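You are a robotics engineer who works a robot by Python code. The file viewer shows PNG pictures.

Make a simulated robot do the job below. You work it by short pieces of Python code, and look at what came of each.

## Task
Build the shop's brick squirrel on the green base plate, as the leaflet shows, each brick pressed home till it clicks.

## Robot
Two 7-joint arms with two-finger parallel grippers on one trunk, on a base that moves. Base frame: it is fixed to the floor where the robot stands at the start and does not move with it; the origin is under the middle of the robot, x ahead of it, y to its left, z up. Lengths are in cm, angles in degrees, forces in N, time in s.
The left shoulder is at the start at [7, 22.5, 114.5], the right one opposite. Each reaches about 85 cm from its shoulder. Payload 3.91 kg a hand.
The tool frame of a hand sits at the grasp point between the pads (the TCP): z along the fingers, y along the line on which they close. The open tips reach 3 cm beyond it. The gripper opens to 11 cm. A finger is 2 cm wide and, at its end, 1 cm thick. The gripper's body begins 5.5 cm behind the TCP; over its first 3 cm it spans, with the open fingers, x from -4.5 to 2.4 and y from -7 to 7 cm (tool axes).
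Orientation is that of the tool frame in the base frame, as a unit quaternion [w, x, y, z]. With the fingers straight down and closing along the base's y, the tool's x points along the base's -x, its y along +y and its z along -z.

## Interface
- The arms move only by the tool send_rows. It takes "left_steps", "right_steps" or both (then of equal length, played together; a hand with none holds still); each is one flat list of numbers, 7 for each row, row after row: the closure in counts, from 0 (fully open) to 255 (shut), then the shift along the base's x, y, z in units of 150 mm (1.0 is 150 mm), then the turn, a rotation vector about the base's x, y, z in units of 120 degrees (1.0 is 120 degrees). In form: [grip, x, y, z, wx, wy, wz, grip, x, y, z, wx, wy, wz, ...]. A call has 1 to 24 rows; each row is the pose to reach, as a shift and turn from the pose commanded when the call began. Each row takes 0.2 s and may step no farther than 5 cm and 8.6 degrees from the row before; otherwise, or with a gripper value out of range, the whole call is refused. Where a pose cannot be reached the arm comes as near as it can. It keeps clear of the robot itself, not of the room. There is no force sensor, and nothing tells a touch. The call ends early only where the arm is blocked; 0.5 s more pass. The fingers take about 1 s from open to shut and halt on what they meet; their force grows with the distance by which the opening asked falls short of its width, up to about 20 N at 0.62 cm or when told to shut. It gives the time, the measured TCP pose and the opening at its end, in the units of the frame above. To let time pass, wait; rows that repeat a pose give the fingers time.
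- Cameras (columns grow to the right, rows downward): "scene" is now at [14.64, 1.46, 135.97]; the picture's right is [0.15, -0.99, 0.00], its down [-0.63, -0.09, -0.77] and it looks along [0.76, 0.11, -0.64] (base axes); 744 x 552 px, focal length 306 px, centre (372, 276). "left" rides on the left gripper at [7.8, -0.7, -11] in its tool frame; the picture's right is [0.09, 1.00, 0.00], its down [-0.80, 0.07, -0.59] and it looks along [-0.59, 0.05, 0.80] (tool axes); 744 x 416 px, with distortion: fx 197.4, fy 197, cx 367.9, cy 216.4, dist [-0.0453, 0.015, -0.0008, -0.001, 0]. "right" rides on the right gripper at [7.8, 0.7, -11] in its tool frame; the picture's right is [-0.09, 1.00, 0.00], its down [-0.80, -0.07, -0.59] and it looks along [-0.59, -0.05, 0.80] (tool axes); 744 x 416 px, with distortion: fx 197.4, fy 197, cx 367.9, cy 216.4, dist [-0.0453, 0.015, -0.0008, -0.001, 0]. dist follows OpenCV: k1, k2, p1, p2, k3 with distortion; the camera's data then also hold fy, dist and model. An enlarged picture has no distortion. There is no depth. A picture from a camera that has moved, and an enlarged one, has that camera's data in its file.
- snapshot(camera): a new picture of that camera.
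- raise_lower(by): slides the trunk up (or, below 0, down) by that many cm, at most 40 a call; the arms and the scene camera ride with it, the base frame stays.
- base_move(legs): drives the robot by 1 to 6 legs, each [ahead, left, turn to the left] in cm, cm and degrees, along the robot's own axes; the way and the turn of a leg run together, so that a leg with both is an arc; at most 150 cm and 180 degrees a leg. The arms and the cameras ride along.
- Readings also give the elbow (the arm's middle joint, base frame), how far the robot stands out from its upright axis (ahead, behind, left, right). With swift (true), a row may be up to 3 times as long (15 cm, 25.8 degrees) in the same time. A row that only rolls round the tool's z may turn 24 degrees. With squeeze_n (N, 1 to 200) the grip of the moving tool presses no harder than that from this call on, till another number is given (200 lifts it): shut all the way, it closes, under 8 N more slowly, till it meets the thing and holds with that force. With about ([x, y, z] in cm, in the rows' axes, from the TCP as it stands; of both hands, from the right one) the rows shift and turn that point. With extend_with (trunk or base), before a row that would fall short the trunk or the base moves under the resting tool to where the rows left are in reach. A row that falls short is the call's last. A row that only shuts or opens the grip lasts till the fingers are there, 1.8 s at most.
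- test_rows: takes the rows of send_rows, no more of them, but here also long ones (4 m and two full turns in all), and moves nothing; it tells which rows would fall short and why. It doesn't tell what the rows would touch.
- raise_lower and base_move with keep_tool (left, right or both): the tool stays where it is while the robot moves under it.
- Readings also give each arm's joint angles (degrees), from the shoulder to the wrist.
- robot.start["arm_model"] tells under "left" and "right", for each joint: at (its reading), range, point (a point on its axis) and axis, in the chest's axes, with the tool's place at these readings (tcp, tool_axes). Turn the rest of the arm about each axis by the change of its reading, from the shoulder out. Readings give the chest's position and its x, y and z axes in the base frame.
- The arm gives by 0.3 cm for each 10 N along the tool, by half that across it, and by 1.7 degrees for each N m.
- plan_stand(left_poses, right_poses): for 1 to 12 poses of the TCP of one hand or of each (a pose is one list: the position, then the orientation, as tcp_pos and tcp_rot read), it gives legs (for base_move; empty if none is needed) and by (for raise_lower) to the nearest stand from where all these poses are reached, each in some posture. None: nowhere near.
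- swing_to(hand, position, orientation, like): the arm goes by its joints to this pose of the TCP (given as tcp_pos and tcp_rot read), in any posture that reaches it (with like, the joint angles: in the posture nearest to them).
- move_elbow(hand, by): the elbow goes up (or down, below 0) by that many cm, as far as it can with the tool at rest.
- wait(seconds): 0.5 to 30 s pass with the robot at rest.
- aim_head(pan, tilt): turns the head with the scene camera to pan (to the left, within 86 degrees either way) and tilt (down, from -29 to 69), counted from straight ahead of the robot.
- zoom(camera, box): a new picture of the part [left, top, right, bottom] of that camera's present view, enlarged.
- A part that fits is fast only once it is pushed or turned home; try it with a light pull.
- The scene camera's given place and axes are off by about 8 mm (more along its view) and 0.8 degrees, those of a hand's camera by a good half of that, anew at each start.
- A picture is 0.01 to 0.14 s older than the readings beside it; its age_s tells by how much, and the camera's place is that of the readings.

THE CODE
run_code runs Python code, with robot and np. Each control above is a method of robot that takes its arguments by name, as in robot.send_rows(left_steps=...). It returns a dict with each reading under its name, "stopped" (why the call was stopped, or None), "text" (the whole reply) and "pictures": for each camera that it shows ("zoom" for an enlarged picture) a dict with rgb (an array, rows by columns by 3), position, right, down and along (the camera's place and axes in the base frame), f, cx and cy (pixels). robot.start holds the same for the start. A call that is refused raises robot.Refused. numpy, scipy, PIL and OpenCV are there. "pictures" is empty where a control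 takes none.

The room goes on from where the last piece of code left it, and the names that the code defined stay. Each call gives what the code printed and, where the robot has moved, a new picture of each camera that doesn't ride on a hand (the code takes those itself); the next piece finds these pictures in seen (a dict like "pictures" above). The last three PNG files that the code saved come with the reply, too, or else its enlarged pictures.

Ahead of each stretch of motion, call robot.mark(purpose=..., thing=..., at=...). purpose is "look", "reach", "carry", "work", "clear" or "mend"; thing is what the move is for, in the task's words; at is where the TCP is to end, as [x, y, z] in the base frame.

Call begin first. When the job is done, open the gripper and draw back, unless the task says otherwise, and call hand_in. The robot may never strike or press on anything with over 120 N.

Request:
begin()

```text
The code runs in /workdir/runs/start0.
t: 0.0
left_tcp_pos: [43.73, 26.58, 111.77]
left_tcp_rot: [-0.001, 0.001, 1.0, 0.0]
left_opening: 10.97
left_joint angles: [-16.7, 144.5, 34.8, 105.8, -77.7, 50.5, 137.2]
left_elbow: [15.83, 38.87, 138.23]
right_tcp_pos: [37.0, -7.0, 111.8]
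right_tcp_rot: [0.0, 0.0, 1.0, 0.0]
right_opening: 11.01
right_joint angles: [169.2, 17.2, -131.9, 117.5, -43.4, 60.8, -172.2]
right_elbow: [14.02, -29.93, 142.87]
trunk travel left (down, up): [-64.0, 30.0]
robot x, y, heading: [-0.16, -0.29, -0.0]
stands out: [49.0, 26.5, 47.1, 37.0]
chest position: [0.29, -0.04, 114.44]
chest axes: [[1.0, 0.0, -0.0031], [0.0, 1.0, -0.0008], [0.0031, 0.0008, 1.0]]
head pan, tilt: [8.4, 39.7]
at 0 s; pictures: scene
```

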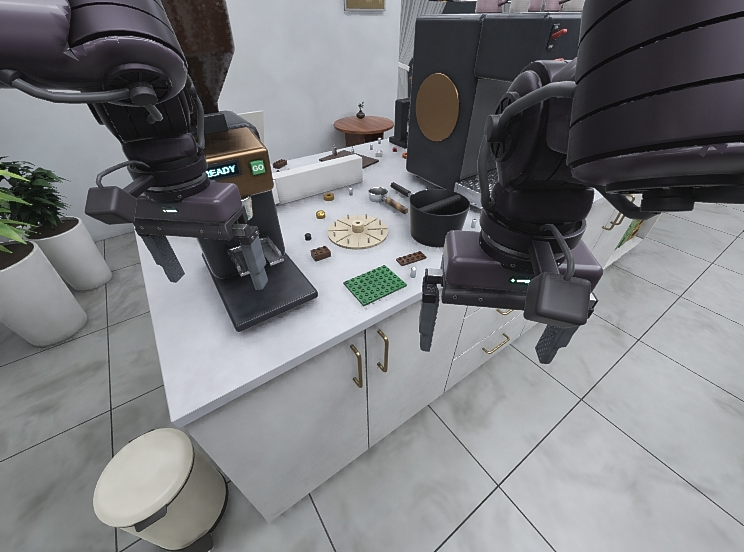

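```python
from PIL import Image
import json
print({k:v for k,v in robot.start.items() if k not in ('pictures','text')})
def save(p,name):
    Image.fromarray(p['rgb']).save(name)
def cam(p):
    return {k:(np.round(v,4).tolist() if k!='rgb' and not isinstance(v,str) and v is not None else (v if k!='rgb' else v.shape)) for k,v in p.items()}
z=robot.zoom(camera='scene',box=[260,130,460,320])
print(cam(z['pictures']['zoom']))
save(z['pictures']['zoom'],'z1.png')
s=robot.snapshot(camera='left');save(s['pictures']['left'],'l.png');print(cam(s['pictures']['left']))
s=robot.snapshot(camera='right');save(s['pictures']['right'],'r.png');print(cam(s['pictures']['right']))
```

```text
{'stopped': None, 't': 0.0, 'left_tcp_pos': [43.73, 26.58, 111.77], 'left_tcp_rot': [-0.001, 0.001, 1.0, 0.0], 'left_opening': 10.97, 'left_joint angles': [-16.7, 144.5, 34.8, 105.8, -77.7, 50.5, 137.2], 'left_elbow': [15.83, 38.87, 138.23], 'right_tcp_pos': [37.0, -7.0, 111.8], 'right_tcp_rot': [0.0, 0.0, 1.0, 0.0], 'right_opening': 11.01, 'right_joint angles': [169.2, 17.2, -131.9, 117.5, -43.4, 60.8, -172.2], 'right_elbow': [14.02, -29.93, 142.87], 'trunk travel left (down, up)': [-64.0, 30.0], 'robot x, y, heading': [-0.16, -0.29, -0.0], 'stands out': [49.0, 26.5, 47.1, 37.0], 'chest position': [0.29, -0.04, 114.44], 'chest axes': [[1.0, 0.0, -0.0031], [0.0, 1.0, -0.0008], [0.0031, 0.0008, 1.0]], 'head pan, tilt': [8.4, 39.7], 'arm_model': {'left': {'at': [-16.72, 144.51, 34.77, 105.78, -77.66, 50.48, 137.18], 'range': [[-66.0, 170.0], [-23.0, 147.0], [-147.0, 147.0], [2.0, 144.0], [-84.0, 84.0], [-115.0, 115.0], [-172.0, 172.0]], 'point': [[6.65, 15.41, 0.05], [6.65, 22.41, 0.06], [8.74, 27.63, 7.09], [15.37, 38.88, 23.65], [38.68, 22.51, 21.42], [42.95, 26.45, 16.68], [42.98, 26.45, 11.18]], 'axis':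 [[0.0, -1.0, -0.0008], [0.9586, 0.0002, -0.2848], [-0.2319, -0.58, -0.7809], [0.4109, 0.6693, -0.6191], [-0.463, -0.4318, -0.7741], [-0.6794, 0.7337, -0.003], [-0.0051, -0.0007, 1.0]], 'slides': [False, False, False, False, False, False, False], 'tcp': [43.05, 26.46, -2.32], 'tool_axes': [[-1.0, 0.0003, -0.0051], [0.0003, 1.0, 0.0007], [0.0051, 0.0007, -1.0]]}, 'right': {'at': [169.16, 17.19, -131.94, 117.53, -43.41, 60.75, -172.21], 'range': [[-66.0, 170.0], [-23.0, 147.0], [-147.0, 147.0], [2.0, 144.0], [-84.0, 84.0], [-115.0, 115.0], [-172.0, 172.0]], 'point': [[6.65, -15.59, 0.03], [6.65, -22.59, 0.02], [8.24, -25.26, 8.47], [13.35, -30.06, 28.37], [29.61, -8.07, 20.1], [36.11, -7.18, 16.47], [36.14, -7.17, 10.97]], 'axis': [[0.0, -1.0, -0.0008], [0.9827, 0.0001, -0.1851], [0.1768, -0.2963, 0.9386], [-0.6944, 0.6383, 0.3323], [0.4792, 0.0656, 0.8753], [-0.1356, 0.9908, -0.0001], [0.0056, 0.0007, -1.0]], 'slides': [False, False, False, False, False, False, False], 'tcp': [36.22, -7.16, -2.53], 'tool_axes': [[-1.0, 0.0, -0.0056], [0.0, 1.0, 0.0007], [0.0056, 0.0007, -1.0]]}}}
{'position': [14.64, 1.46, 135.97], 'right': [0.1457, -0.9893, 0.0003], 'down': [-0.6348, -0.0937, -0.767], 'along': [0.7588, 0.1116, -0.6417], 'f': 890.5, 'cx': 406.9, 'cy': 424.2, 'age_s': 0.023, 'rgb': (552, 744, 3)}
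{'position': [36.06, 25.91, 122.95], 'right': [-0.0874, 0.9961, -0.0], 'down': [0.8028, 0.0704, 0.5921], 'along': [0.5899, 0.0517, -0.8058], 'f': 197.4, 'cx': 367.9, 'cy': 216.4, 'fy': 197.0, 'dist': [-0.0453, 0.015, -0.0008, -0.001, 0.0], 'model': 'radial', 'age_s': 0.029, 'rgb': (416, 744, 3)}
{'position': [29.14, -6.44, 122.76], 'right': [0.0876, 0.9961, -0.0017], 'down': [0.8016, -0.0695, 0.5938], 'along': [0.5915, -0.0533, -0.8046], 'f': 197.4, 'cx': 367.9, 'cy': 216.4, 'fy': 197.0, 'dist': [-0.0453, 0.015, -0.0008, -0.001, 0.0], 'model': 'radial', 'age_s': 0.028, 'rgb': (416, 744, 3)}
at 0 s; pictures: z1.png, l.png, r.png
```

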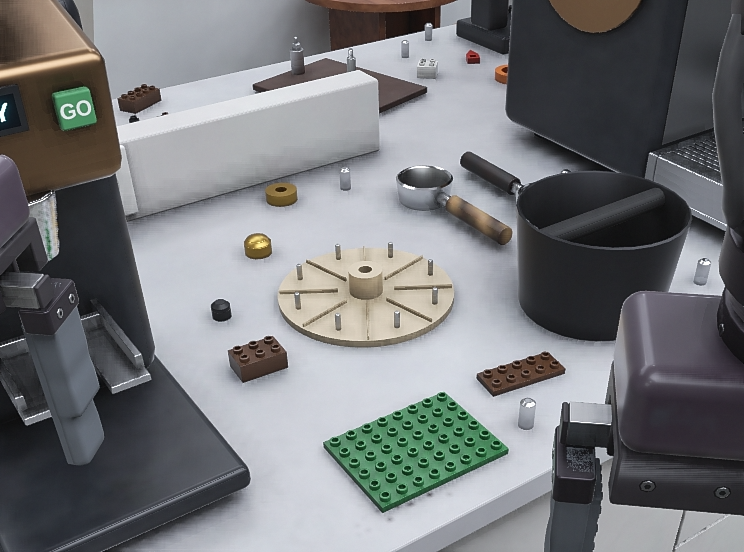

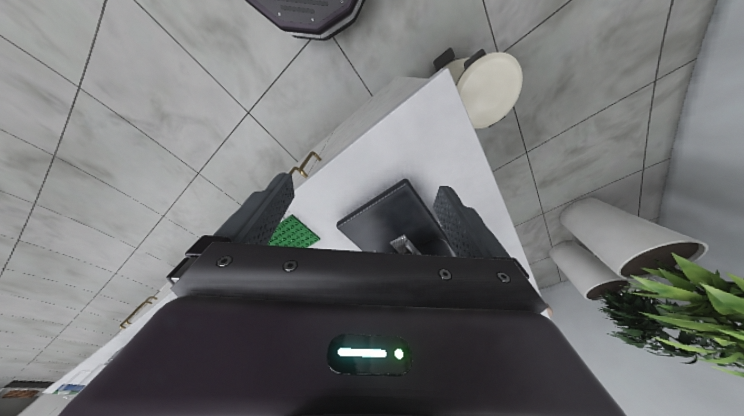

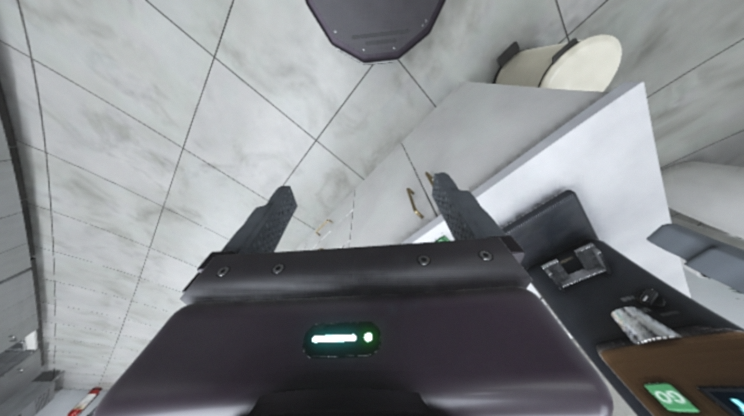

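```python
def zoom(c,box,name):
    z=robot.zoom(camera=c,box=box)['pictures']['zoom']
    save(z,name); return z
zoom('scene',[560,160,700,290],'z1.png')
zoom('scene',[250,100,430,230],'z2.png')
zoom('scene',[300,0,620,200],'z3.png')
```

```text
at 0 s; pictures: z1.png, z2.png, z3.png
```

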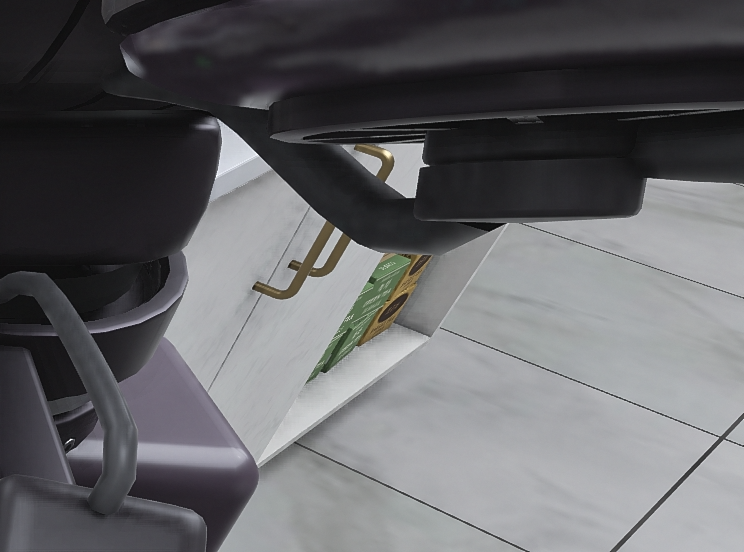

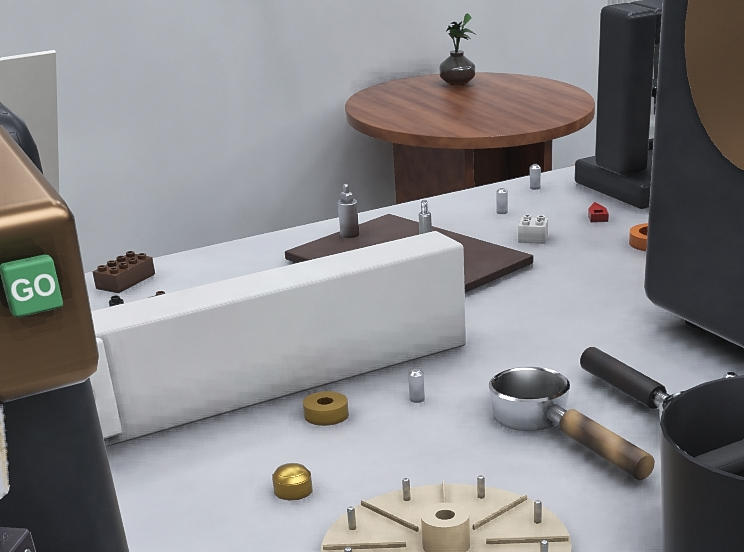

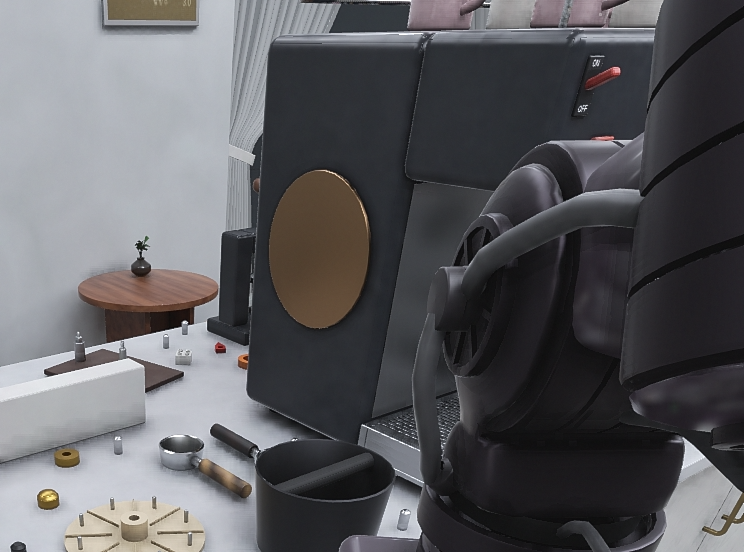

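```python
import cv2
def ray(p,u,v):
    f=p['f'];fy=p.get('fy',f) or f
    x=(u-p['cx'])/f;y=(v-p['cy'])/fy
    if p.get('dist') is not None:
        K=np.array([[f,0,p['cx']],[0,fy,p['cy']],[0,0,1.]])
        x,y=cv2.undistortPoints(np.array([[[u,v]]],float),K,np.array(p['dist'],float))[0,0]
    d=np.array(p['along'])+x*np.array(p['right'])+y*np.array(p['down'])
    return np.array(p['position'],float),d/np.linalg.norm(d)
def onz(p,u,v,z):
    o,d=ray(p,u,v);return o+d*(z-o[2])/d[2]
def tri(*obs):
    A=np.zeros((3,3));b=np.zeros(3);rs=[]
    for p,u,v in obs:
        o,d=ray(p,u,v);M=np.eye(3)-np.outer(d,d);A+=M;b+=M@o;rs.append((o,M))
    X=np.linalg.solve(A,b)
    return X,[np.linalg.norm(M@(X-o)) for o,M in rs]
def proj(p,X):
    X=np.atleast_2d(np.array(X,float))-np.array(p['position'])
    c=np.stack([X@np.array(p['right']),X@np.array(p['down']),X@np.array(p['along'])],1)
    f=p['f'];fy=p.get('fy',f) or f
    x=c[:,0]/c[:,2];y=c[:,1]/c[:,2]
    if p.get('dist') is not None:
        k1,k2,p1,p2,k3=p['dist'];r2=x*x+y*y;k=1+k1*r2+k2*r2*r2+k3*r2**3
        x,y=x*k+2*p1*x*y+p2*(r2+2*x*x),y*k+p1*(r2+2*y*y)+2*p2*x*y
    return np.stack([p['cx']+f*x,p['cy']+fy*y],1)
np.set_printoptions(precision=2,suppress=True)
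S0=robot.snapshot(camera='scene')['pictures']['scene']
L0=robot.snapshot(camera='left')['pictures']['left']
R0=robot.snapshot(camera='right')['pictures']['right']
X,e=tri((S0,170,421),(L0,448,68),(R0,644,82));print(X,e)
H=X[2]
for n,(u,v) in dict(e1=(420,296),e2=(136,236),plate=(375,285),b23=(320,255),p25=(411,259),b24=(280,165),w22=(379,156),far1=(390,141),far2=(275,166),bar1=(278,205),bar2=(362,183),card=(262,165)).items():
    print(n,onz(S0,u,v,H))
zoom('scene',[190,90,310,210],'z1.png')
zoom('scene',[340,120,430,190],'z2.png')
zoom('scene',[300,230,440,320],'z3.png')
```

```text
[33.94 38.95 83.58] [np.float64(0.38701537881094), np.float64(0.1637539809477798), np.float64(0.364262086125148)]
e1 [70.7  -2.28 83.58]
e2 [85.17 87.08 83.58]
plate [73.13  9.28 83.58]
b23 [83.77 26.88 83.58]
p25 [85.69  0.67 83.58]
b24 [150.63  65.14  83.58]
w22 [169.72  20.75  83.58]
far1 [195.14  17.8   83.58]
far2 [149.06  66.97  83.58]
bar1 [111.84  50.75  83.58]
bar2 [135.9   23.53  83.58]
card [149.39  73.5   83.58]
at 0 s; pictures: z1.png, z2.png, z3.png
```

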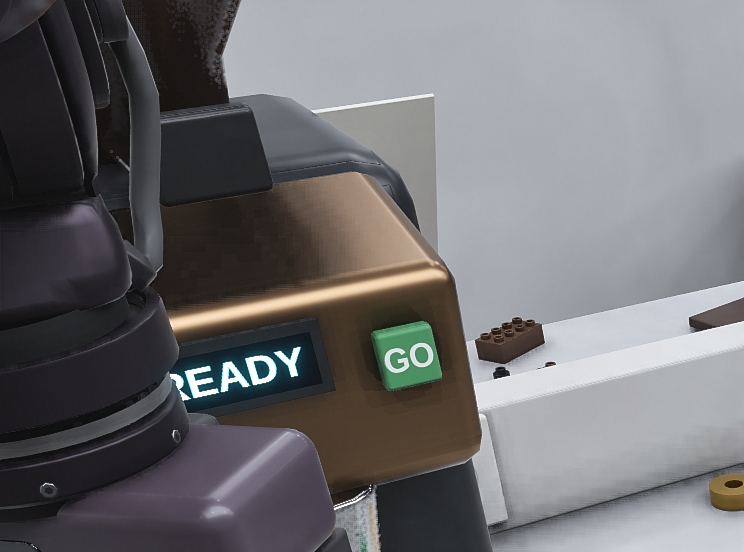

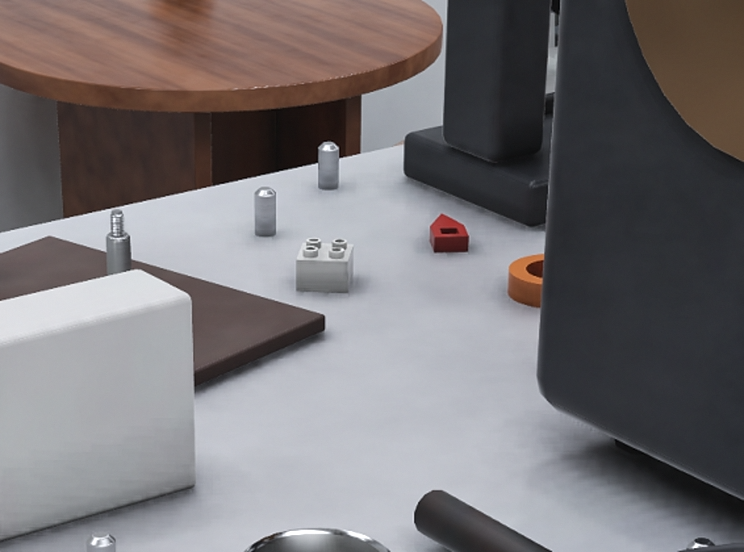

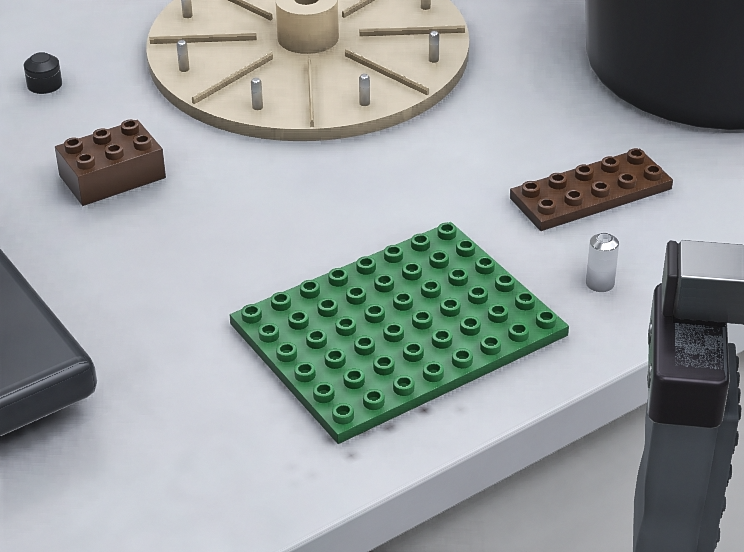

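```python
C0=np.array([33.94,38.95]);
th=np.radians(41.9)
W=np.array([np.cos(th),np.sin(th)]);U=np.array([np.sin(th),-np.cos(th)])
def uw(X): 
    X=np.array(X,float);d=X[:2]-C0;return np.array([d@U,d@W]+list(X[2:]))
def xy(u,w,z=None):
    p=C0+u*U+w*W
    return p if z is None else np.array([p[0],p[1],z])
X,e=tri((S0,257,167),(R0,670,398));print('GO',X,uw(X),e)
X,e=tri((S0,238,328),(R0,571,190),(L0,406,179));print('tray corner',X,uw(X),e)
X,e=tri((S0,317,293),(L0,337,223));print('tray corner2',X,uw(X),e)
for n,(u,v) in dict(e1=(420,296),e2=(136,236),plate=(375,285),b23=(320,255),p25=(411,259),b24=(280,165),w22=(379,156),far1=(390,141),far2=(275,162),bar1=(278,205),bar2=(362,183),knock=(438,235),esp=(408,172)).items():
    print(n,uw(onz(S0,u,v,H)))
for n,(u,v) in dict(pl1=(60,345),pl1b=(85,325),pl2=(108,278),wall=(130,232),bin=(200,545),table=(365,150)).items():
    print(n,uw(onz(S0,u,v,0)))
Z=zoom('scene',[300,230,440,320],'z3.png')
pc=[onz(Z,u,v,H+0.5) for u,v in [(230,316),(338,435),(568,327),(453,220)]]
for i in range(4): print(uw(pc[i]),np.linalg.norm(pc[i]-pc[i-1]))
```

```text
GO [ 66.78  30.09 115.7 ] [ 28.53  18.53 115.7 ] [np.float64(0.4416016331022888), np.float64(0.4416016331022835)]
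tray corner [52.59 35.24 86.42] [15.22 11.4  86.42] [np.float64(0.2657262460011292), np.float64(0.05073843434095082), np.float64(0.21803126988761168)]
tray corner2 [63.99 21.43 87.83] [33.11 10.66 87.83] [np.float64(0.2047993607234235), np.float64(0.20479936072340252)]
e1 [55.24 -0.18 83.58]
e2 [-1.61 70.27 83.58]
plate [48.25  9.35 83.58]
b23 [42.27 29.03 83.58]
p25 [63.05 12.95 83.58]
b24 [ 58.44 104.34  83.58]
w22 [104.23  88.91  83.58]
far1 [123.4  105.86  83.58]
far2 [ 57.86 109.46  83.58]
bar1 [43.24 65.87 83.58]
bar2 [79.57 65.59 83.58]
knock [78.24 18.13 83.58]
esp [103.16  64.43  83.58]
pl1 [-69.21 141.02   0.  ]
pl1b [-58.53 151.03   0.  ]
pl2 [-47.34 194.2    0.  ]
wall [-31.95 255.16   0.  ]
bin [-21.69  10.19   0.  ]
table [244.24 323.81   0.  ]
[41.67 14.19 84.08] 13.400044641989703
[41.71  4.48 84.08] 9.704366054870556
[54.81  4.52 84.08] 13.095827011665875
[55.07 14.41 84.08] 9.890057791861546
at 0 s; pictures: z3.png
```

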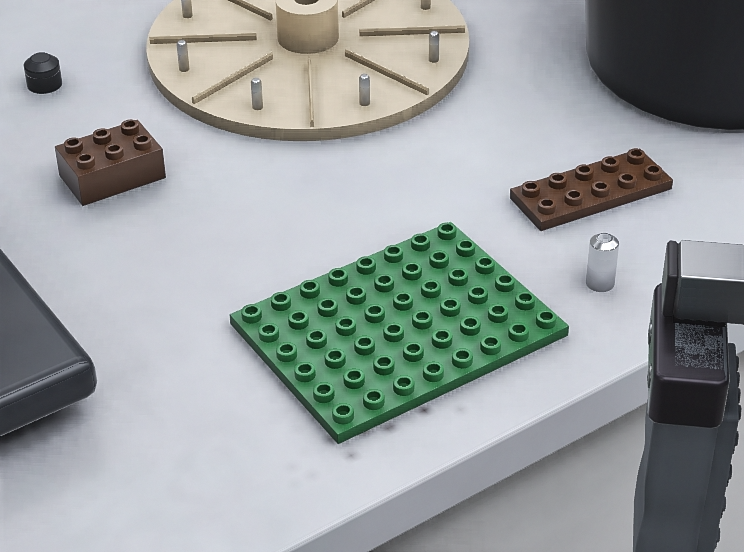

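```python
last=dict(robot.start)
def upd(r):
    for k,v in r.items():
        if k not in('pictures','text'): last[k]=v
    return r
def show(r):
    upd(r)
    print({k:v for k,v in r.items() if k in('stopped','t','left_tcp_pos','left_tcp_rot','right_tcp_pos','right_tcp_rot','left_opening','right_opening','robot x, y, heading','chest position','right_joint angles','right_elbow','left_joint angles','left_elbow','stands out')})
def leg_to(p0,p1):
    # constant twist leg from pose p0 to p1 (x,y,heading deg)
    a=np.radians(p0[2]);d=np.array(p1[:2])-np.array(p0[:2])
    d=np.array([np.cos(a)*d[0]+np.sin(a)*d[1],-np.sin(a)*d[0]+np.cos(a)*d[1]])
    t=(p1[2]-p0[2]+180)%360-180;tr=np.radians(t)
    if abs(tr)>1e-4:
        V=np.array([[np.sin(tr),-(1-np.cos(tr))],[1-np.cos(tr),np.sin(tr)]])/tr
        d=np.linalg.solve(V,d)
    return [float(d[0]),float(d[1]),float(t)]
tgt=list(xy(48,-42))+[41.9]
lg=leg_to(last['robot x, y, heading'],tgt);print(tgt,lg)
robot.mark(purpose='reach',thing='green base plate and leaflet',at=[float(v) for v in xy(55,-5,111.8)])
r=robot.base_move(legs=[lg]);show(r)
```

```text
[np.float64(34.73487772090176), np.float64(-24.825921548879343), 41.9] [24.354246997682942, -36.191776174384, 41.900000000000006]
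{'stopped': None, 't': 2.6, 'left_tcp_pos': [49.97, 23.64, 111.89], 'left_tcp_rot': [-0.001, -0.358, 0.934, 0.0], 'left_opening': 10.97, 'left_joint angles': [-16.5, 144.4, 34.8, 105.9, -77.8, 50.6, 137.2], 'left_elbow': [20.68, 14.02, 138.25], 'right_tcp_pos': [67.4, -5.89, 111.61], 'right_tcp_rot': [-0.001, -0.359, 0.933, 0.0], 'right_opening': 11.01, 'right_joint angles': [169.3, 17.3, -131.9, 117.7, -43.5, 60.8, -172.1], 'right_elbow': [65.65, -38.22, 142.78], 'robot x, y, heading': [35.17, -25.35, 42.3], 'stands out': [49.0, 26.5, 46.9, 37.3], 'chest position': [35.62, -25.07, 114.37]}
at 3 s; pictures: scene
```

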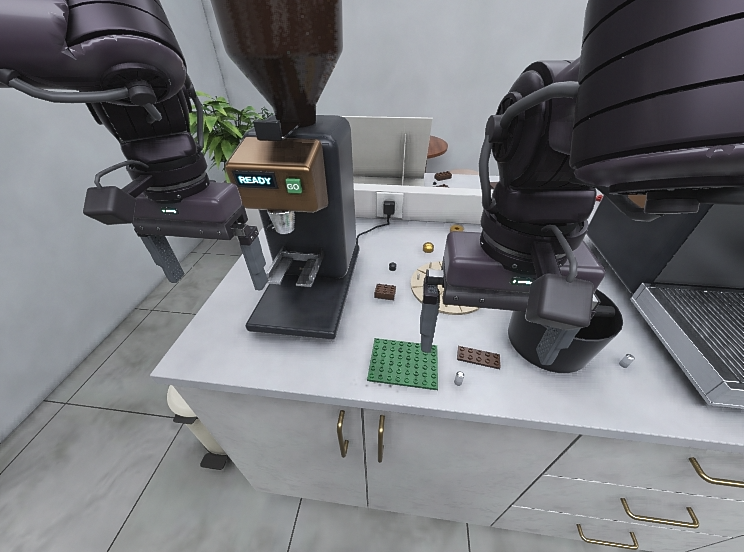

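```python
S1=seen['scene'];print(cam(S1))
zoom('scene',[340,100,500,220],'z1.png')
zoom('scene',[350,220,520,400],'z2.png')
R1=robot.snapshot(camera='right')['pictures']['right'];save(R1,'r.png')
L1=robot.snapshot(camera='left')['pictures']['left']
```

```text
{'position': [45.32, -14.47, 135.95], 'right': [0.7708, -0.6371, -0.0016], 'down': [-0.4102, -0.4943, -0.7664], 'along': [0.4875, 0.5914, -0.6423], 'f': 306.5, 'cx': 372.0, 'cy': 276.0, 'age_s': 0.036, 'rgb': (552, 744, 3)}
at 3 s; pictures: z1.png, z2.png, r.png
```

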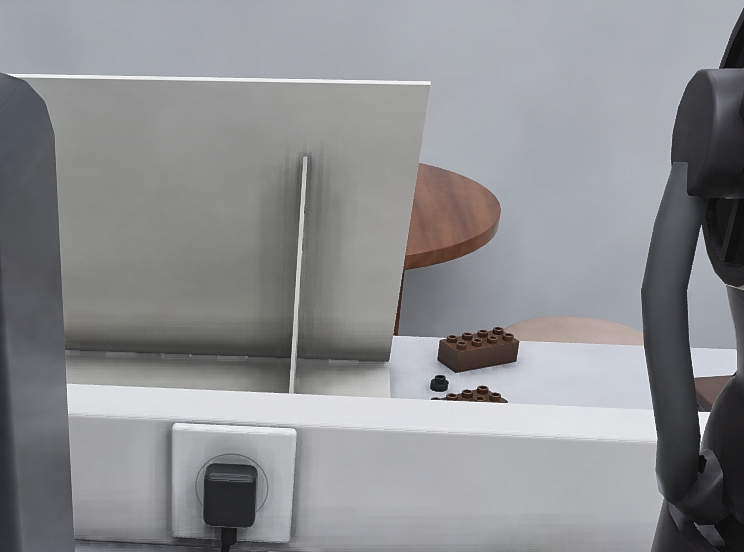

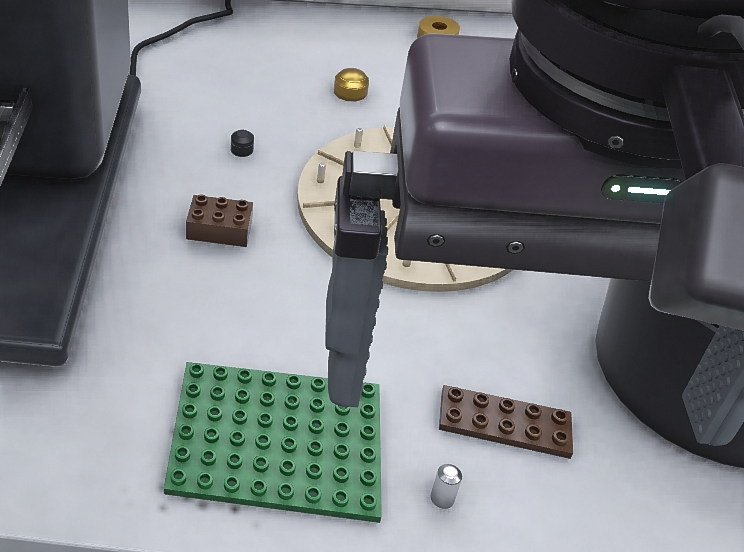

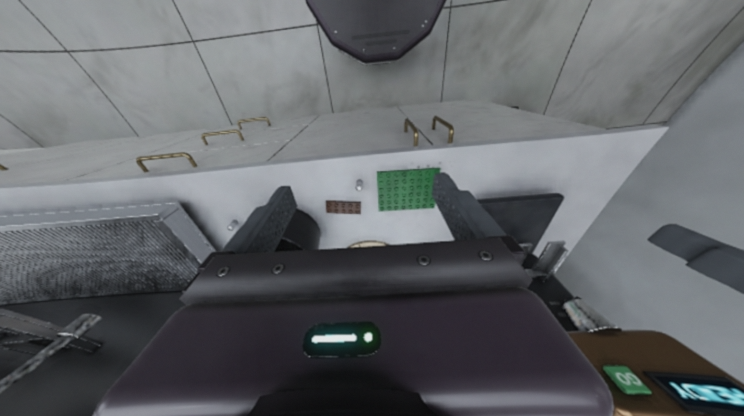

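```python
for n,(u,v) in dict(wallA=(2,440),wallB=(45,402),wallC=(135,312),wallD=(200,245),pedal=(213,462)).items():
    print(n,uw(onz(S1,u,v,0)))
for n,(u,v) in dict(corner=(152,374),e=(744,441),side=(245,252)).items():
    print(n,uw(onz(S1,u,v,H)))
X,e=tri((S1,152,374),(R1,668,127));print(uw(X),e)
save(L1,'l.png')
zoom('scene',[0,200,300,500],'z1.png')
Image.fromarray(S0['rgb'][100:552,0:300]).resize((600,904),Image.LANCZOS).save('z2.png')
```

```text
wallA [-115.48    3.71    0.  ]
wallB [-113.55   20.94    0.  ]
wallC [-114.11   78.52    0.  ]
wallD [-116.37  150.94    0.  ]
pedal [-22.75   9.07   0.  ]
corner [ 0.42 -0.72 83.58]
e [103.66   2.31  83.58]
side [-0.52 39.97 83.58]
[ 0.19 -0.43 83.58] [np.float64(0.272853353807328), np.float64(0.2728533538073363)]
at 3 s; pictures: l.png, z1.png, z2.png
```

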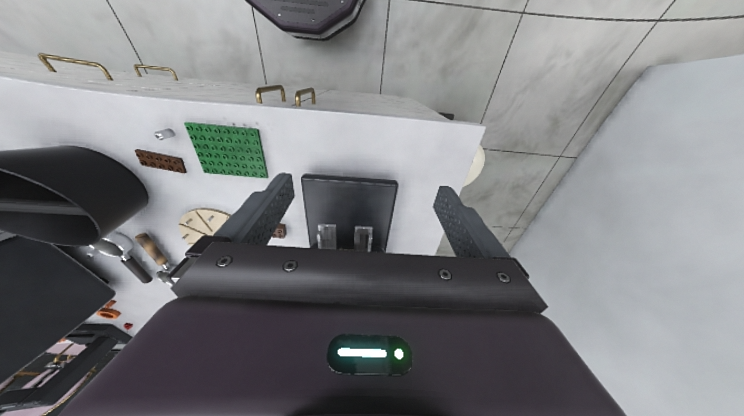

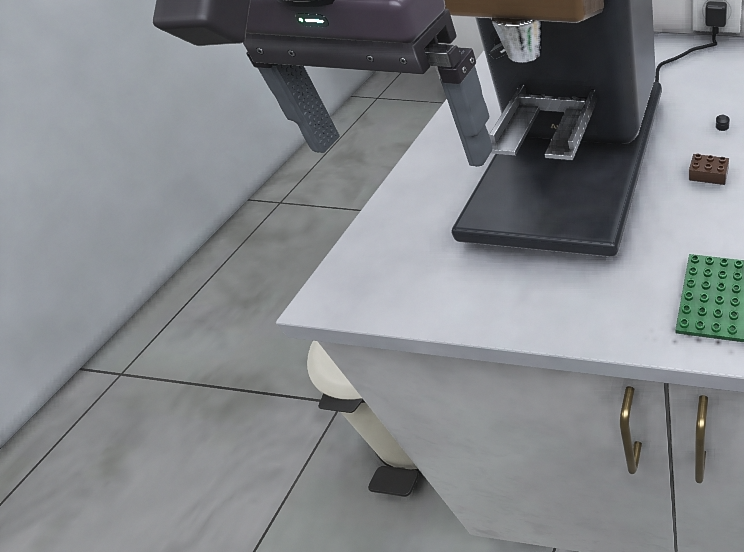

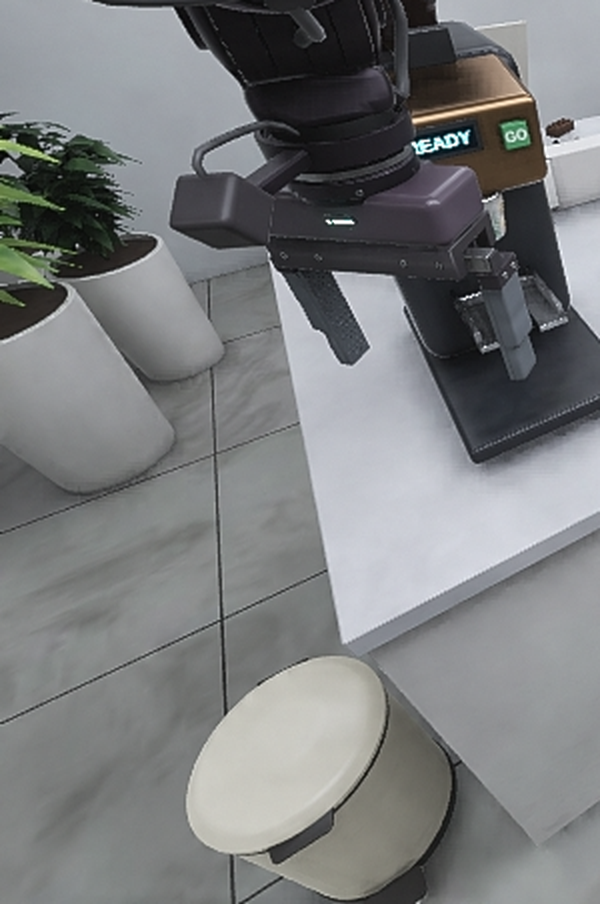

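```python
robot.mark(purpose='look',thing='way round the counter to the leaflet',at=last['right_tcp_pos'])
r=robot.aim_head(pan=-80,tilt=32);upd(r)
```

```text
at 5 s; pictures: scene
```

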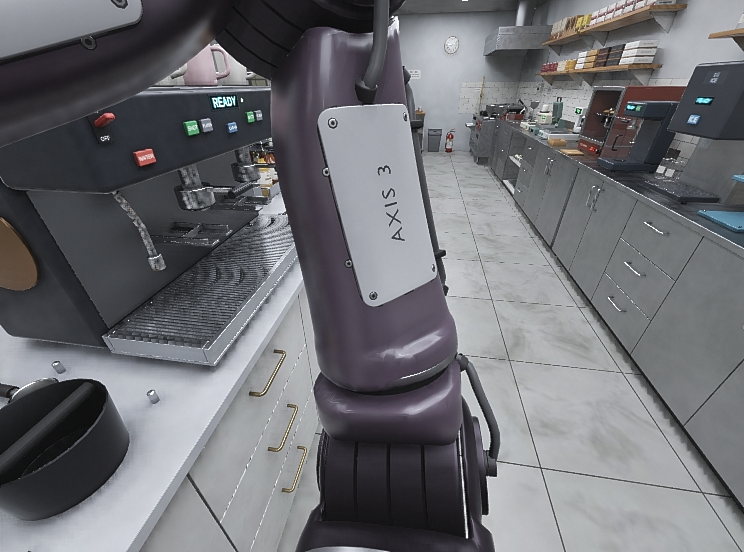

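```python
S2=seen['scene']
for n,(u,v) in dict(a=(744,503),b=(600,320),c=(520,205),d=(490,170),e=(440,153)).items():
    print(n,uw(onz(S2,u,v,0)))
for n,(u,v) in dict(end=(430,335),end2=(468,298)).items():
    print(n,uw(onz(S0,u,v,0)))
print(uw(onz(S0,641,240,10)),uw(onz(S0,641,240,0)),uw(onz(S0,600,270,0)))
for n,(u,v) in dict(e=(300,280),e2=(130,550),e3=(275,200)).items():
    print(n,uw(onz(S2,u,v,H)))
zoom('scene',[400,60,600,210],'z1.png')
zoom('scene',[200,110,330,240],'z2.png')
```

```text
a [ 136.93 -167.73    0.  ]
b [ 246.26 -161.02    0.  ]
c [ 486.96 -160.31    0.  ]
d [ 686.19 -149.17    0.  ]
e [839.74 -57.39   0.  ]
end [103.43  34.99   0.  ]
end2 [143.71  44.12   0.  ]
[288.49  10.29  10.  ] [310.2   14.23   0.  ] [243.08  12.47   0.  ]
e [135.93   2.55  83.58]
e2 [67.65  0.03 83.58]
e3 [209.62  45.84  83.58]
at 5 s; pictures: z1.png, z2.png
```

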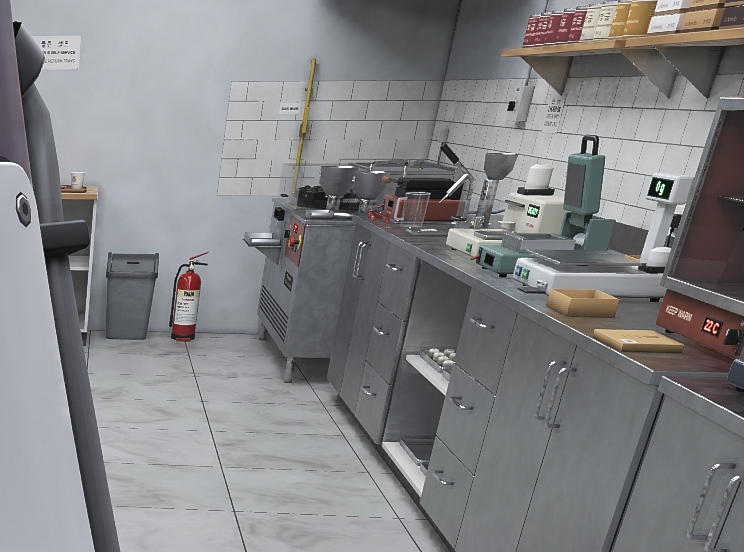

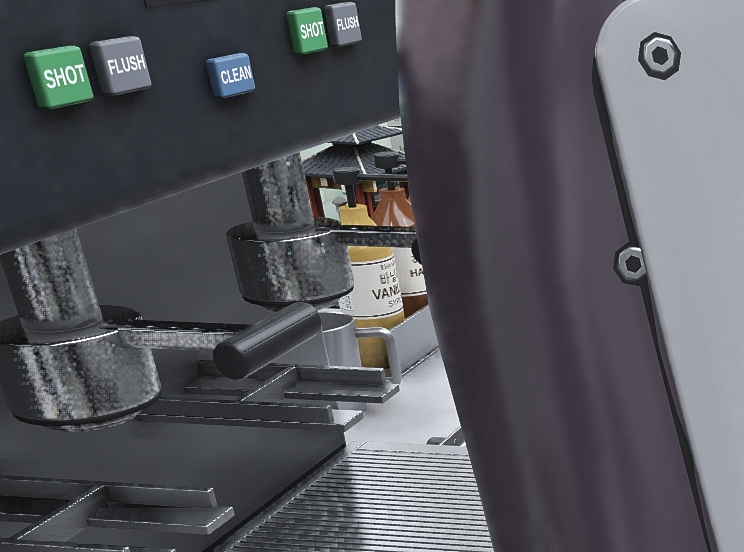

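```python
import time
def crop(p,box,s,name):
    l,t,r_,b=box
    Image.fromarray(p['rgb'][t:b,l:r_]).resize(((r_-l)*s,(b-t)*s),Image.BICUBIC).save(name)
crop(S0,(0,130,180,370),4,'z1.png')
crop(L0,(420,20,744,416),2,'z2.png')
X,e=tri((S0,143,476),(L0,490,87),(R0,586,62));print('bin lid',uw(X),e)
zl=X[2]
for u,v in [(93,505),(110,460),(150,432),(192,450),(185,490),(150,525),(110,530)]:
    print(uw(onz(S0,u,v,zl)))
print('planter bases')
for u,v in [(20,338),(38,346),(60,342),(80,330),(87,318)]:
    print(uw(onz(S0,u,v,0)))
for u,v in [(68,284),(82,290),(100,286),(112,276)]:
    print(uw(onz(S0,u,v,0)))
```

```text
bin lid [-23.97  22.05  35.38] [np.float64(1.1683397633777775), np.float64(1.355735631214471), np.float64(2.238500715453865)]
[-34.64  22.05  35.38]
[-30.75  32.7   35.38]
[-20.1   35.33  35.38]
[-9.91 22.21 35.38]
[-13.37  12.09  35.38]
[-22.19   8.68  35.38]
[-30.85  13.19  35.38]
planter bases
[-88.24 159.35   0.  ]
[-79.1  146.77   0.  ]
[-69.41 143.58   0.  ]
[-60.73 148.02   0.  ]
[-57.79 157.07   0.  ]
[-69.69 201.53   0.  ]
[-61.56 189.03   0.  ]
[-51.79 187.27   0.  ]
[-45.03 195.23   0.  ]
at 5 s; pictures: z1.png, z2.png
```

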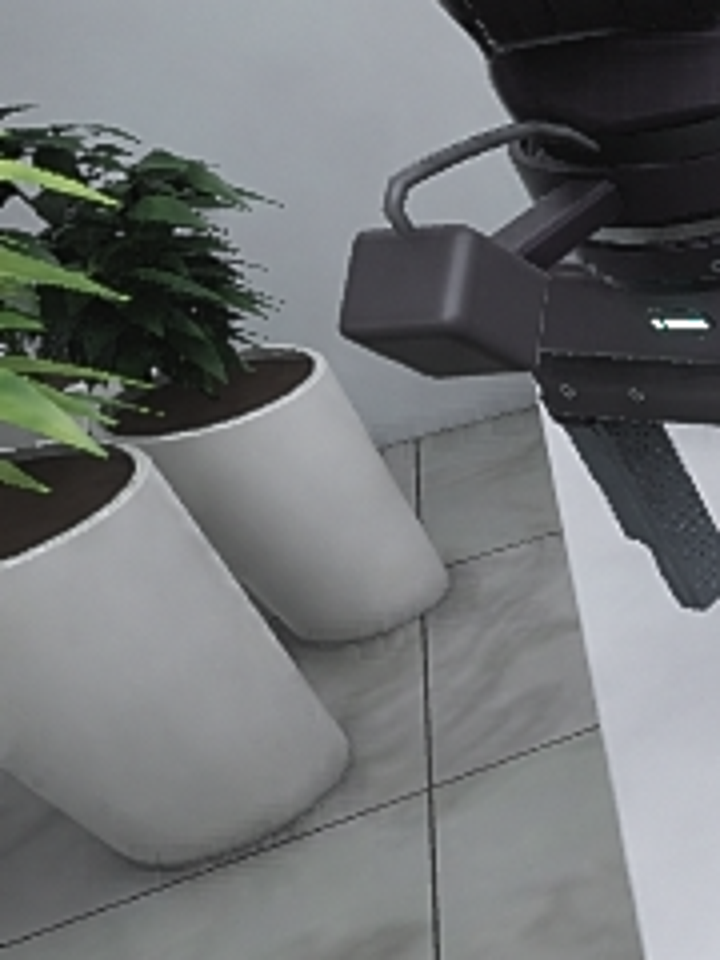

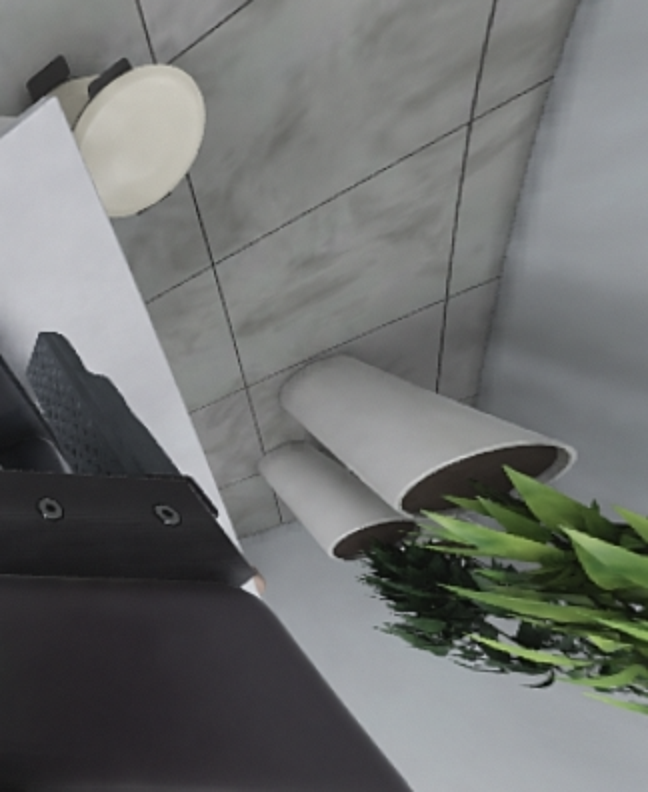

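```python
ROT=90-41.9
def pose_uw():
    p=last['robot x, y, heading'];q=uw(p[:2]);return np.array([q[0],q[1],p[2]+ROT])
def drive(pts,**kw):
    p=list(pose_uw());legs=[]
    for q in pts:
        legs.append(leg_to(p,q));p=q
    print('legs',np.round(legs,1).tolist())
    r=upd(robot.base_move(legs=legs,**kw))
    print(r['stopped'],r['t'],pose_uw())
    return r
upd(robot.aim_head(pan=10,tilt=30))
robot.mark(purpose='look',thing='leaflet',at=[float(v) for v in xy(55,125,111.8)])
r=drive([(85,-80,0),(230,-80,0),(285,-72,25)])
```

```text
legs [[-1.5, -58.4, -90.1], [145.0, 0.0, 0.0], [55.9, -4.1, 25.0]]
None 23.2 [282.81 -84.36  21.6 ]
at 23 s; pictures: scene
```

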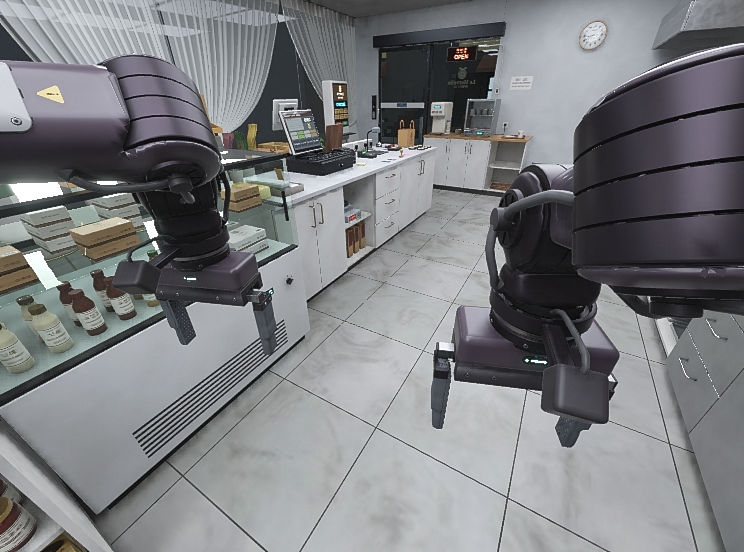

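```python
S3=seen['scene']
for n,(u,v) in dict(case0=(97,515),case1=(308,335),pos0=(308,300),pos1=(430,209),side0=(432,187),side1=(505,196)).items():
    print(n,uw(onz(S3,u,v,0)))
zoom('scene',[380,90,540,230],'z1.png')
zoom('scene',[240,130,400,350],'z2.png')
```

```text
case0 [288.53  41.04   0.  ]
case1 [408.53  41.89   0.  ]
pos0 [439.82  69.79   0.  ]
pos1 [705.13  75.57   0.  ]
side0 [825.07 120.7    0.  ]
side1 [832.31  -2.51   0.  ]
at 23 s; pictures: z1.png, z2.png
```

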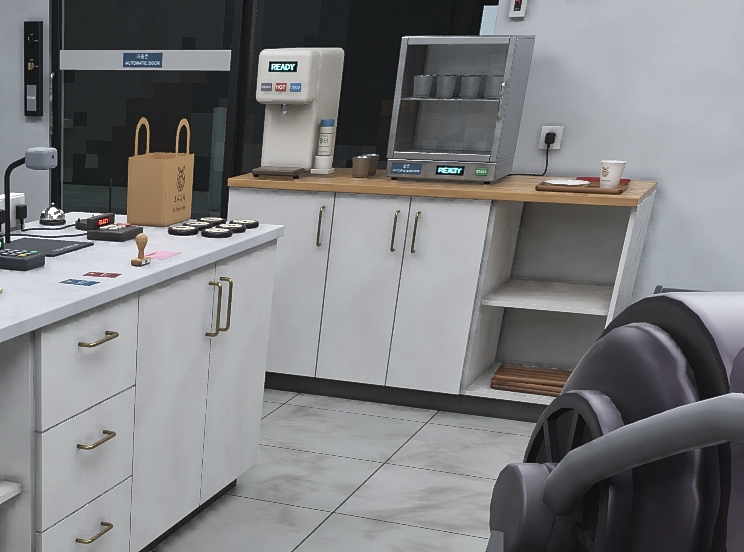

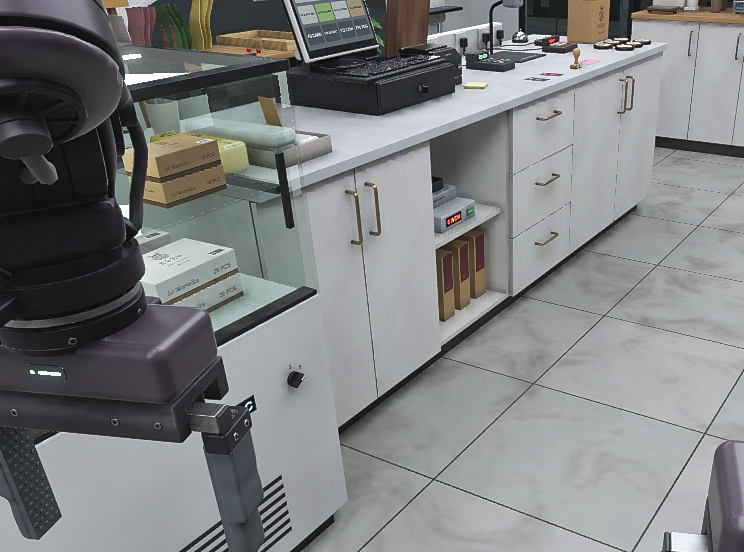

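```python
from scipy.spatial.transform import Rotation as Rot
from scipy.optimize import least_squares
AM=robot.start['arm_model']
def q2R(q): return Rot.from_quat([q[1],q[2],q[3],q[0]]).as_matrix()
def R2q(R):
    q=Rot.from_matrix(R).as_quat();return [float(q[3]),float(q[0]),float(q[1]),float(q[2])]
def fk(h,q):
    m=AM[h];R=np.eye(3);t=np.zeros(3);pts=[]
    for i in range(7):
        p=np.array(m['point'][i]);a=np.array(m['axis'][i]);a=a/np.linalg.norm(a)
        pts.append(R@p+t)
        Ri=Rot.from_rotvec(a*np.radians(q[i]-m['at'][i])).as_matrix()
        t=t+R@(p-Ri@p);R=R@Ri
    return R@np.array(m['tcp'])+t,R@np.array(m['tool_axes']).T,np.array(pts)
def Rdown(yaw): return Rot.from_euler('z',yaw,degrees=True).as_matrix()@np.diag([-1.,1,-1])
def iks(h,P,R,n=60,seed=0,ey=None):
    rg=np.array(AM[h]['range']);rs=np.random.RandomState(seed);out=[]
    for k in range(n):
        q0=rs.uniform(rg[:,0],rg[:,1])
        def f(q):
            p,Rr,pts=fk(h,q)
            return np.r_[p-P,20*Rot.from_matrix(Rr@R.T).as_rotvec()]
        s=least_squares(f,q0,bounds=(rg[:,0],rg[:,1]),max_nfev=60)
        if s.cost<1e-3:
            mg=np.min(np.minimum(s.x-rg[:,0],rg[:,1]-s.x))
            out.append((mg,s.x,fk(h,s.x)[2]))
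    out.sort(key=lambda a:-a[0]);return out
for h in('left','right'):
    print(h,fk(h,np.zeros(7)))
t0=time.time()
for P in ([42,-16,-15],[42,-16,-25],[48,-8,-40]):
    print(P)
    for mg,q,pts in iks('right',np.array(P,float),Rdown(0),n=30)[:14]:
        print(round(mg),np.round(q),pts[3])
print(time.time()-t0)
```

```text
left (array([  6.91,  22.47, -84.94]), array([[-1., -0.,  0.],
       [-0.,  1.,  0.],
       [-0.,  0., -1.]]), array([[  6.65,  15.41,   0.05],
       [  6.65,  22.41,   0.06],
       [  6.68,  22.42,  -8.94],
       [  8.74,  22.43, -29.93],
       [  6.83,  22.45, -58.44],
       [  6.84,  22.45, -65.94],
       [  6.86,  22.46, -71.44]]))
right (array([  6.92, -22.53, -84.98]), array([[-1., -0.,  0.],
       [-0.,  1.,  0.],
       [-0.,  0., -1.]]), array([[  6.65, -15.59,   0.03],
       [  6.65, -22.59,   0.03],
       [  6.68, -22.59,  -8.97],
       [  8.74, -22.57, -29.97],
       [  6.83, -22.54, -58.48],
       [  6.86, -22.54, -65.98],
       [  6.88, -22.54, -71.48]]))
[42, -16, -15]
3 [-53. 140.  67. 115. -81.  26. 162.] [ 26.37 -40.46  14.05]
2 [ 125.   40. -110.  115.  -82.   25.  161.] [ 26.66 -40.64  13.36]
1 [ 125.   41. -110.  115.  -83.   25.  161.] [ 26.7  -40.67  13.27]
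1 [ 124.   41. -109.  115.  -83.   25.  161.] [ 26.84 -40.75  12.94]
0 [ 124.   41. -108.  115.  -84.   25.  161.] [ 26.89 -40.77  12.84]
0 [ 123.   41. -108.  115.  -84.   25.  161.] [ 26.94 -40.8   12.71]
[42, -16, -25]
1 [ 103.   43. -103.  114.  -83.    7.  161.] [ 29.47 -41.57   4.85]
1 [ 102.   43. -102.  114.  -83.    7.  161.] [ 29.5  -41.62   4.49]
0 [-53. 147.  47. 117. -59.  18. 167.] [ 28.09 -37.89  14.55]
0 [ 101.   43. -101.  114.  -84.    6.  160.] [ 29.52 -41.67   4.2 ]
0 [ 101.   43. -101.  114.  -84.    6.  160.] [ 29.52 -41.65   4.22]
[48, -8, -40]
9 [  15.    0.  -28.   92.   25. -106.    3.] [ 16.13 -21.67 -28.5 ]
8 [  12.  -11.   -8.   91.  -32. -107.   41.] [ 14.73 -16.71 -28.34]
6 [  19.    3.  -36.   89.   46. -109.  -11.] [ 18.04 -22.98 -27.8 ]
6 [ 75.  22. -95.  82. -78. -12. 149.] [ 34.17 -32.21  -7.36]
1 [ 69.  23. -85.  80. -83. -19. 146.] [ 33.28 -32.24 -10.07]
0 [  17.  -21.    9.   84.  -71. -115.   66.] [ 16.83 -11.92 -26.18]
0 [ 68.  22. -84.  80. -84. -19. 145.] [ 33.18 -32.21 -10.37]
0 [ 68.  22. -84.  80. -84. -19. 145.] [ 33.17 -32.21 -10.38]
21.789072513580322
at 23 s; pictures: none, as the robot has not moved
```

```python
def chest():
    return np.array(last['chest position']),np.array(last['chest axes']).T
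def ik_near(h,P,R,q0,wq=None):
    rg=np.array(AM[h]['range']);q0=np.array(q0,float)
    wq=np.ones(7)*0.002 if wq is None else np.array(wq)
    def f(q):
        p,Rr,pts=fk(h,q)
        return np.r_[p-P,20*Rot.from_matrix(Rr@R.T).as_rotvec(),wq*(q-q0)]
    s=least_squares(f,np.clip(q0,rg[:,0]+.1,rg[:,1]-.1),bounds=(rg[:,0],rg[:,1]))
    return s.x,np.linalg.norm(s.fun[:6])
for h,sg in(('right',-1),('left',1)):
    q,e=ik_near(h,np.array([42,sg*17,-38.]),Rdown(0),[0,0,0,105,0,-105,0]);print(h,np.round(q),e,fk(h,q)[2][3])
robot.mark(purpose='look',thing='leaflet (arms tucked for the gap beside the counter)',at=[float(v) for v in xy(55,125,105)])
show(robot.raise_lower(by=28))
for h,sg in(('right',-1),('left',1)):
    c,A=chest();Pl=np.array([42,sg*17,-38.])
    q,e=ik_near(h,Pl,Rdown(0),[0,0,0,105,0,-105,0])
    try:
        r=robot.swing_to(hand=h,position=(c+A@Pl).tolist(),orientation=R2q(Rdown(last['robot x, y, heading'][2])),like=q.tolist());show(r)
    except robot.Refused as ex: print(ex)
```

```text
right [  -1.    0.   -9.  112.    1. -111.    9.] 0.00028203029909776783 [  8.11 -22.5  -30.01]
left [  -1.    0.   -9.  112.    1. -111.    8.] 0.00027344898155459284 [  8.07  22.34 -29.97]
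{'stopped': None, 't': 27.1, 'left_tcp_pos': [210.86, -223.7, 139.76], 'left_tcp_rot': [-0.001, 0.231, 0.973, -0.001], 'left_opening': 10.97, 'left_joint angles': [-16.6, 144.6, 34.8, 105.7, -77.9, 50.8, 137.0], 'left_elbow': [191.56, -200.34, 165.88], 'right_tcp_pos': [189.6, -250.81, 139.66], 'right_tcp_rot': [-0.001, 0.231, 0.973, 0.0], 'right_opening': 11.01, 'right_joint angles': [169.4, 17.3, -132.0, 117.5, -43.5, 61.1, -172.3], 'right_elbow': [158.54, -260.8, 170.53], 'robot x, y, heading': [160.02, -227.88, -26.5], 'stands out': [49.0, 26.5, 47.0, 37.1], 'chest position': [160.27, -228.07, 142.27]}
it found no way there; nothing moved
it found no way there; nothing moved
at 27 s; pictures: scene
```

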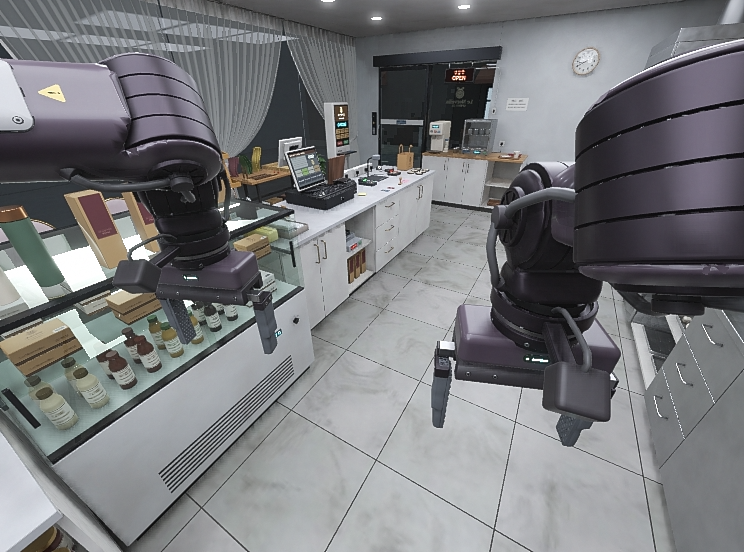

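```python
def path_dev(h,q0,q1,n=21):
    P=np.array([fk(h,np.array(q0)+(np.array(q1)-np.array(q0))*s)[0] for s in np.linspace(0,1,n)])
    a,b=P[0],P[-1];d=b-a
    s=np.clip((P-a)@d/(d@d),0,1)
    return np.linalg.norm(P-(a+s[:,None]*d),axis=1).max(),min(a[2],b[2])-P[:,2].min()
for h,sg in(('right',-1),('left',1)):
    q,e=ik_near(h,np.array([42,sg*17,-38.]),Rdown(0),[0,0,0,105,0,-105,0])
    print(h,path_dev(h,last[h+'_joint angles'],q))
def rows_to(h,poses,grips):
    P0=np.array(last[h+'_tcp_pos']);R0_=q2R(last[h+'_tcp_rot']);out=[]
    for (P,R),g in zip(poses,grips):
        out+= [float(g)]+((np.array(P)-P0)/15).tolist()+(np.degrees(Rot.from_matrix(R@R0_.T).as_rotvec())/120).tolist()
    return out
c,A=chest();hd=last['robot x, y, heading'][2]
for h,sg in(('right',-1),('left',1)):
  for Pl in ([42,sg*17,-38.],[45,sg*17,-50.]):
    r=robot.test_rows(**{h+'_steps':rows_to(h,[(c+A@np.array(Pl),Rdown(hd))],[0])})
    print(h,Pl,r['text'])
```

```text
right (np.float64(35.650163014087084), np.float64(0.0))
left (np.float64(27.782868444149), np.float64(0.7901429912466824))
right [42, -17, -38.0] right hand would fall short: row 1 (row 1: joint 3, 7 at its end (1 is at the shoulder); short by 19.9 cm and 0.0 degrees; another posture of the arm reaches the last pose; with extend_with the robot looks for a place from which the rows are in reach)
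right [45, -17, -50.0] right hand would fall short: row 1 (row 1: joint 3, 7 at its end (1 is at the shoulder); short by 29.8 cm and 0.0 degrees; another posture of the arm reaches the last pose; with extend_with the robot looks for a place from which the rows are in reach)
left [42, 17, -38.0] left hand would fall short: row 1 (row 1: joint 1, 2 at its end (1 is at the shoulder); short by 3.4 cm and 0.0 degrees; another posture of the arm reaches the last pose; with extend_with the robot looks for a place from which the rows are in reach)
left [45, 17, -50.0] left hand would fall short: row 1 (row 1: joint 1, 2 at its end (1 is at the shoulder); short by 15.1 cm and 0.0 degrees; another posture of the arm reaches the last pose; with extend_with the robot looks for a place from which the rows are in reach)
at 27 s; pictures: scene
```

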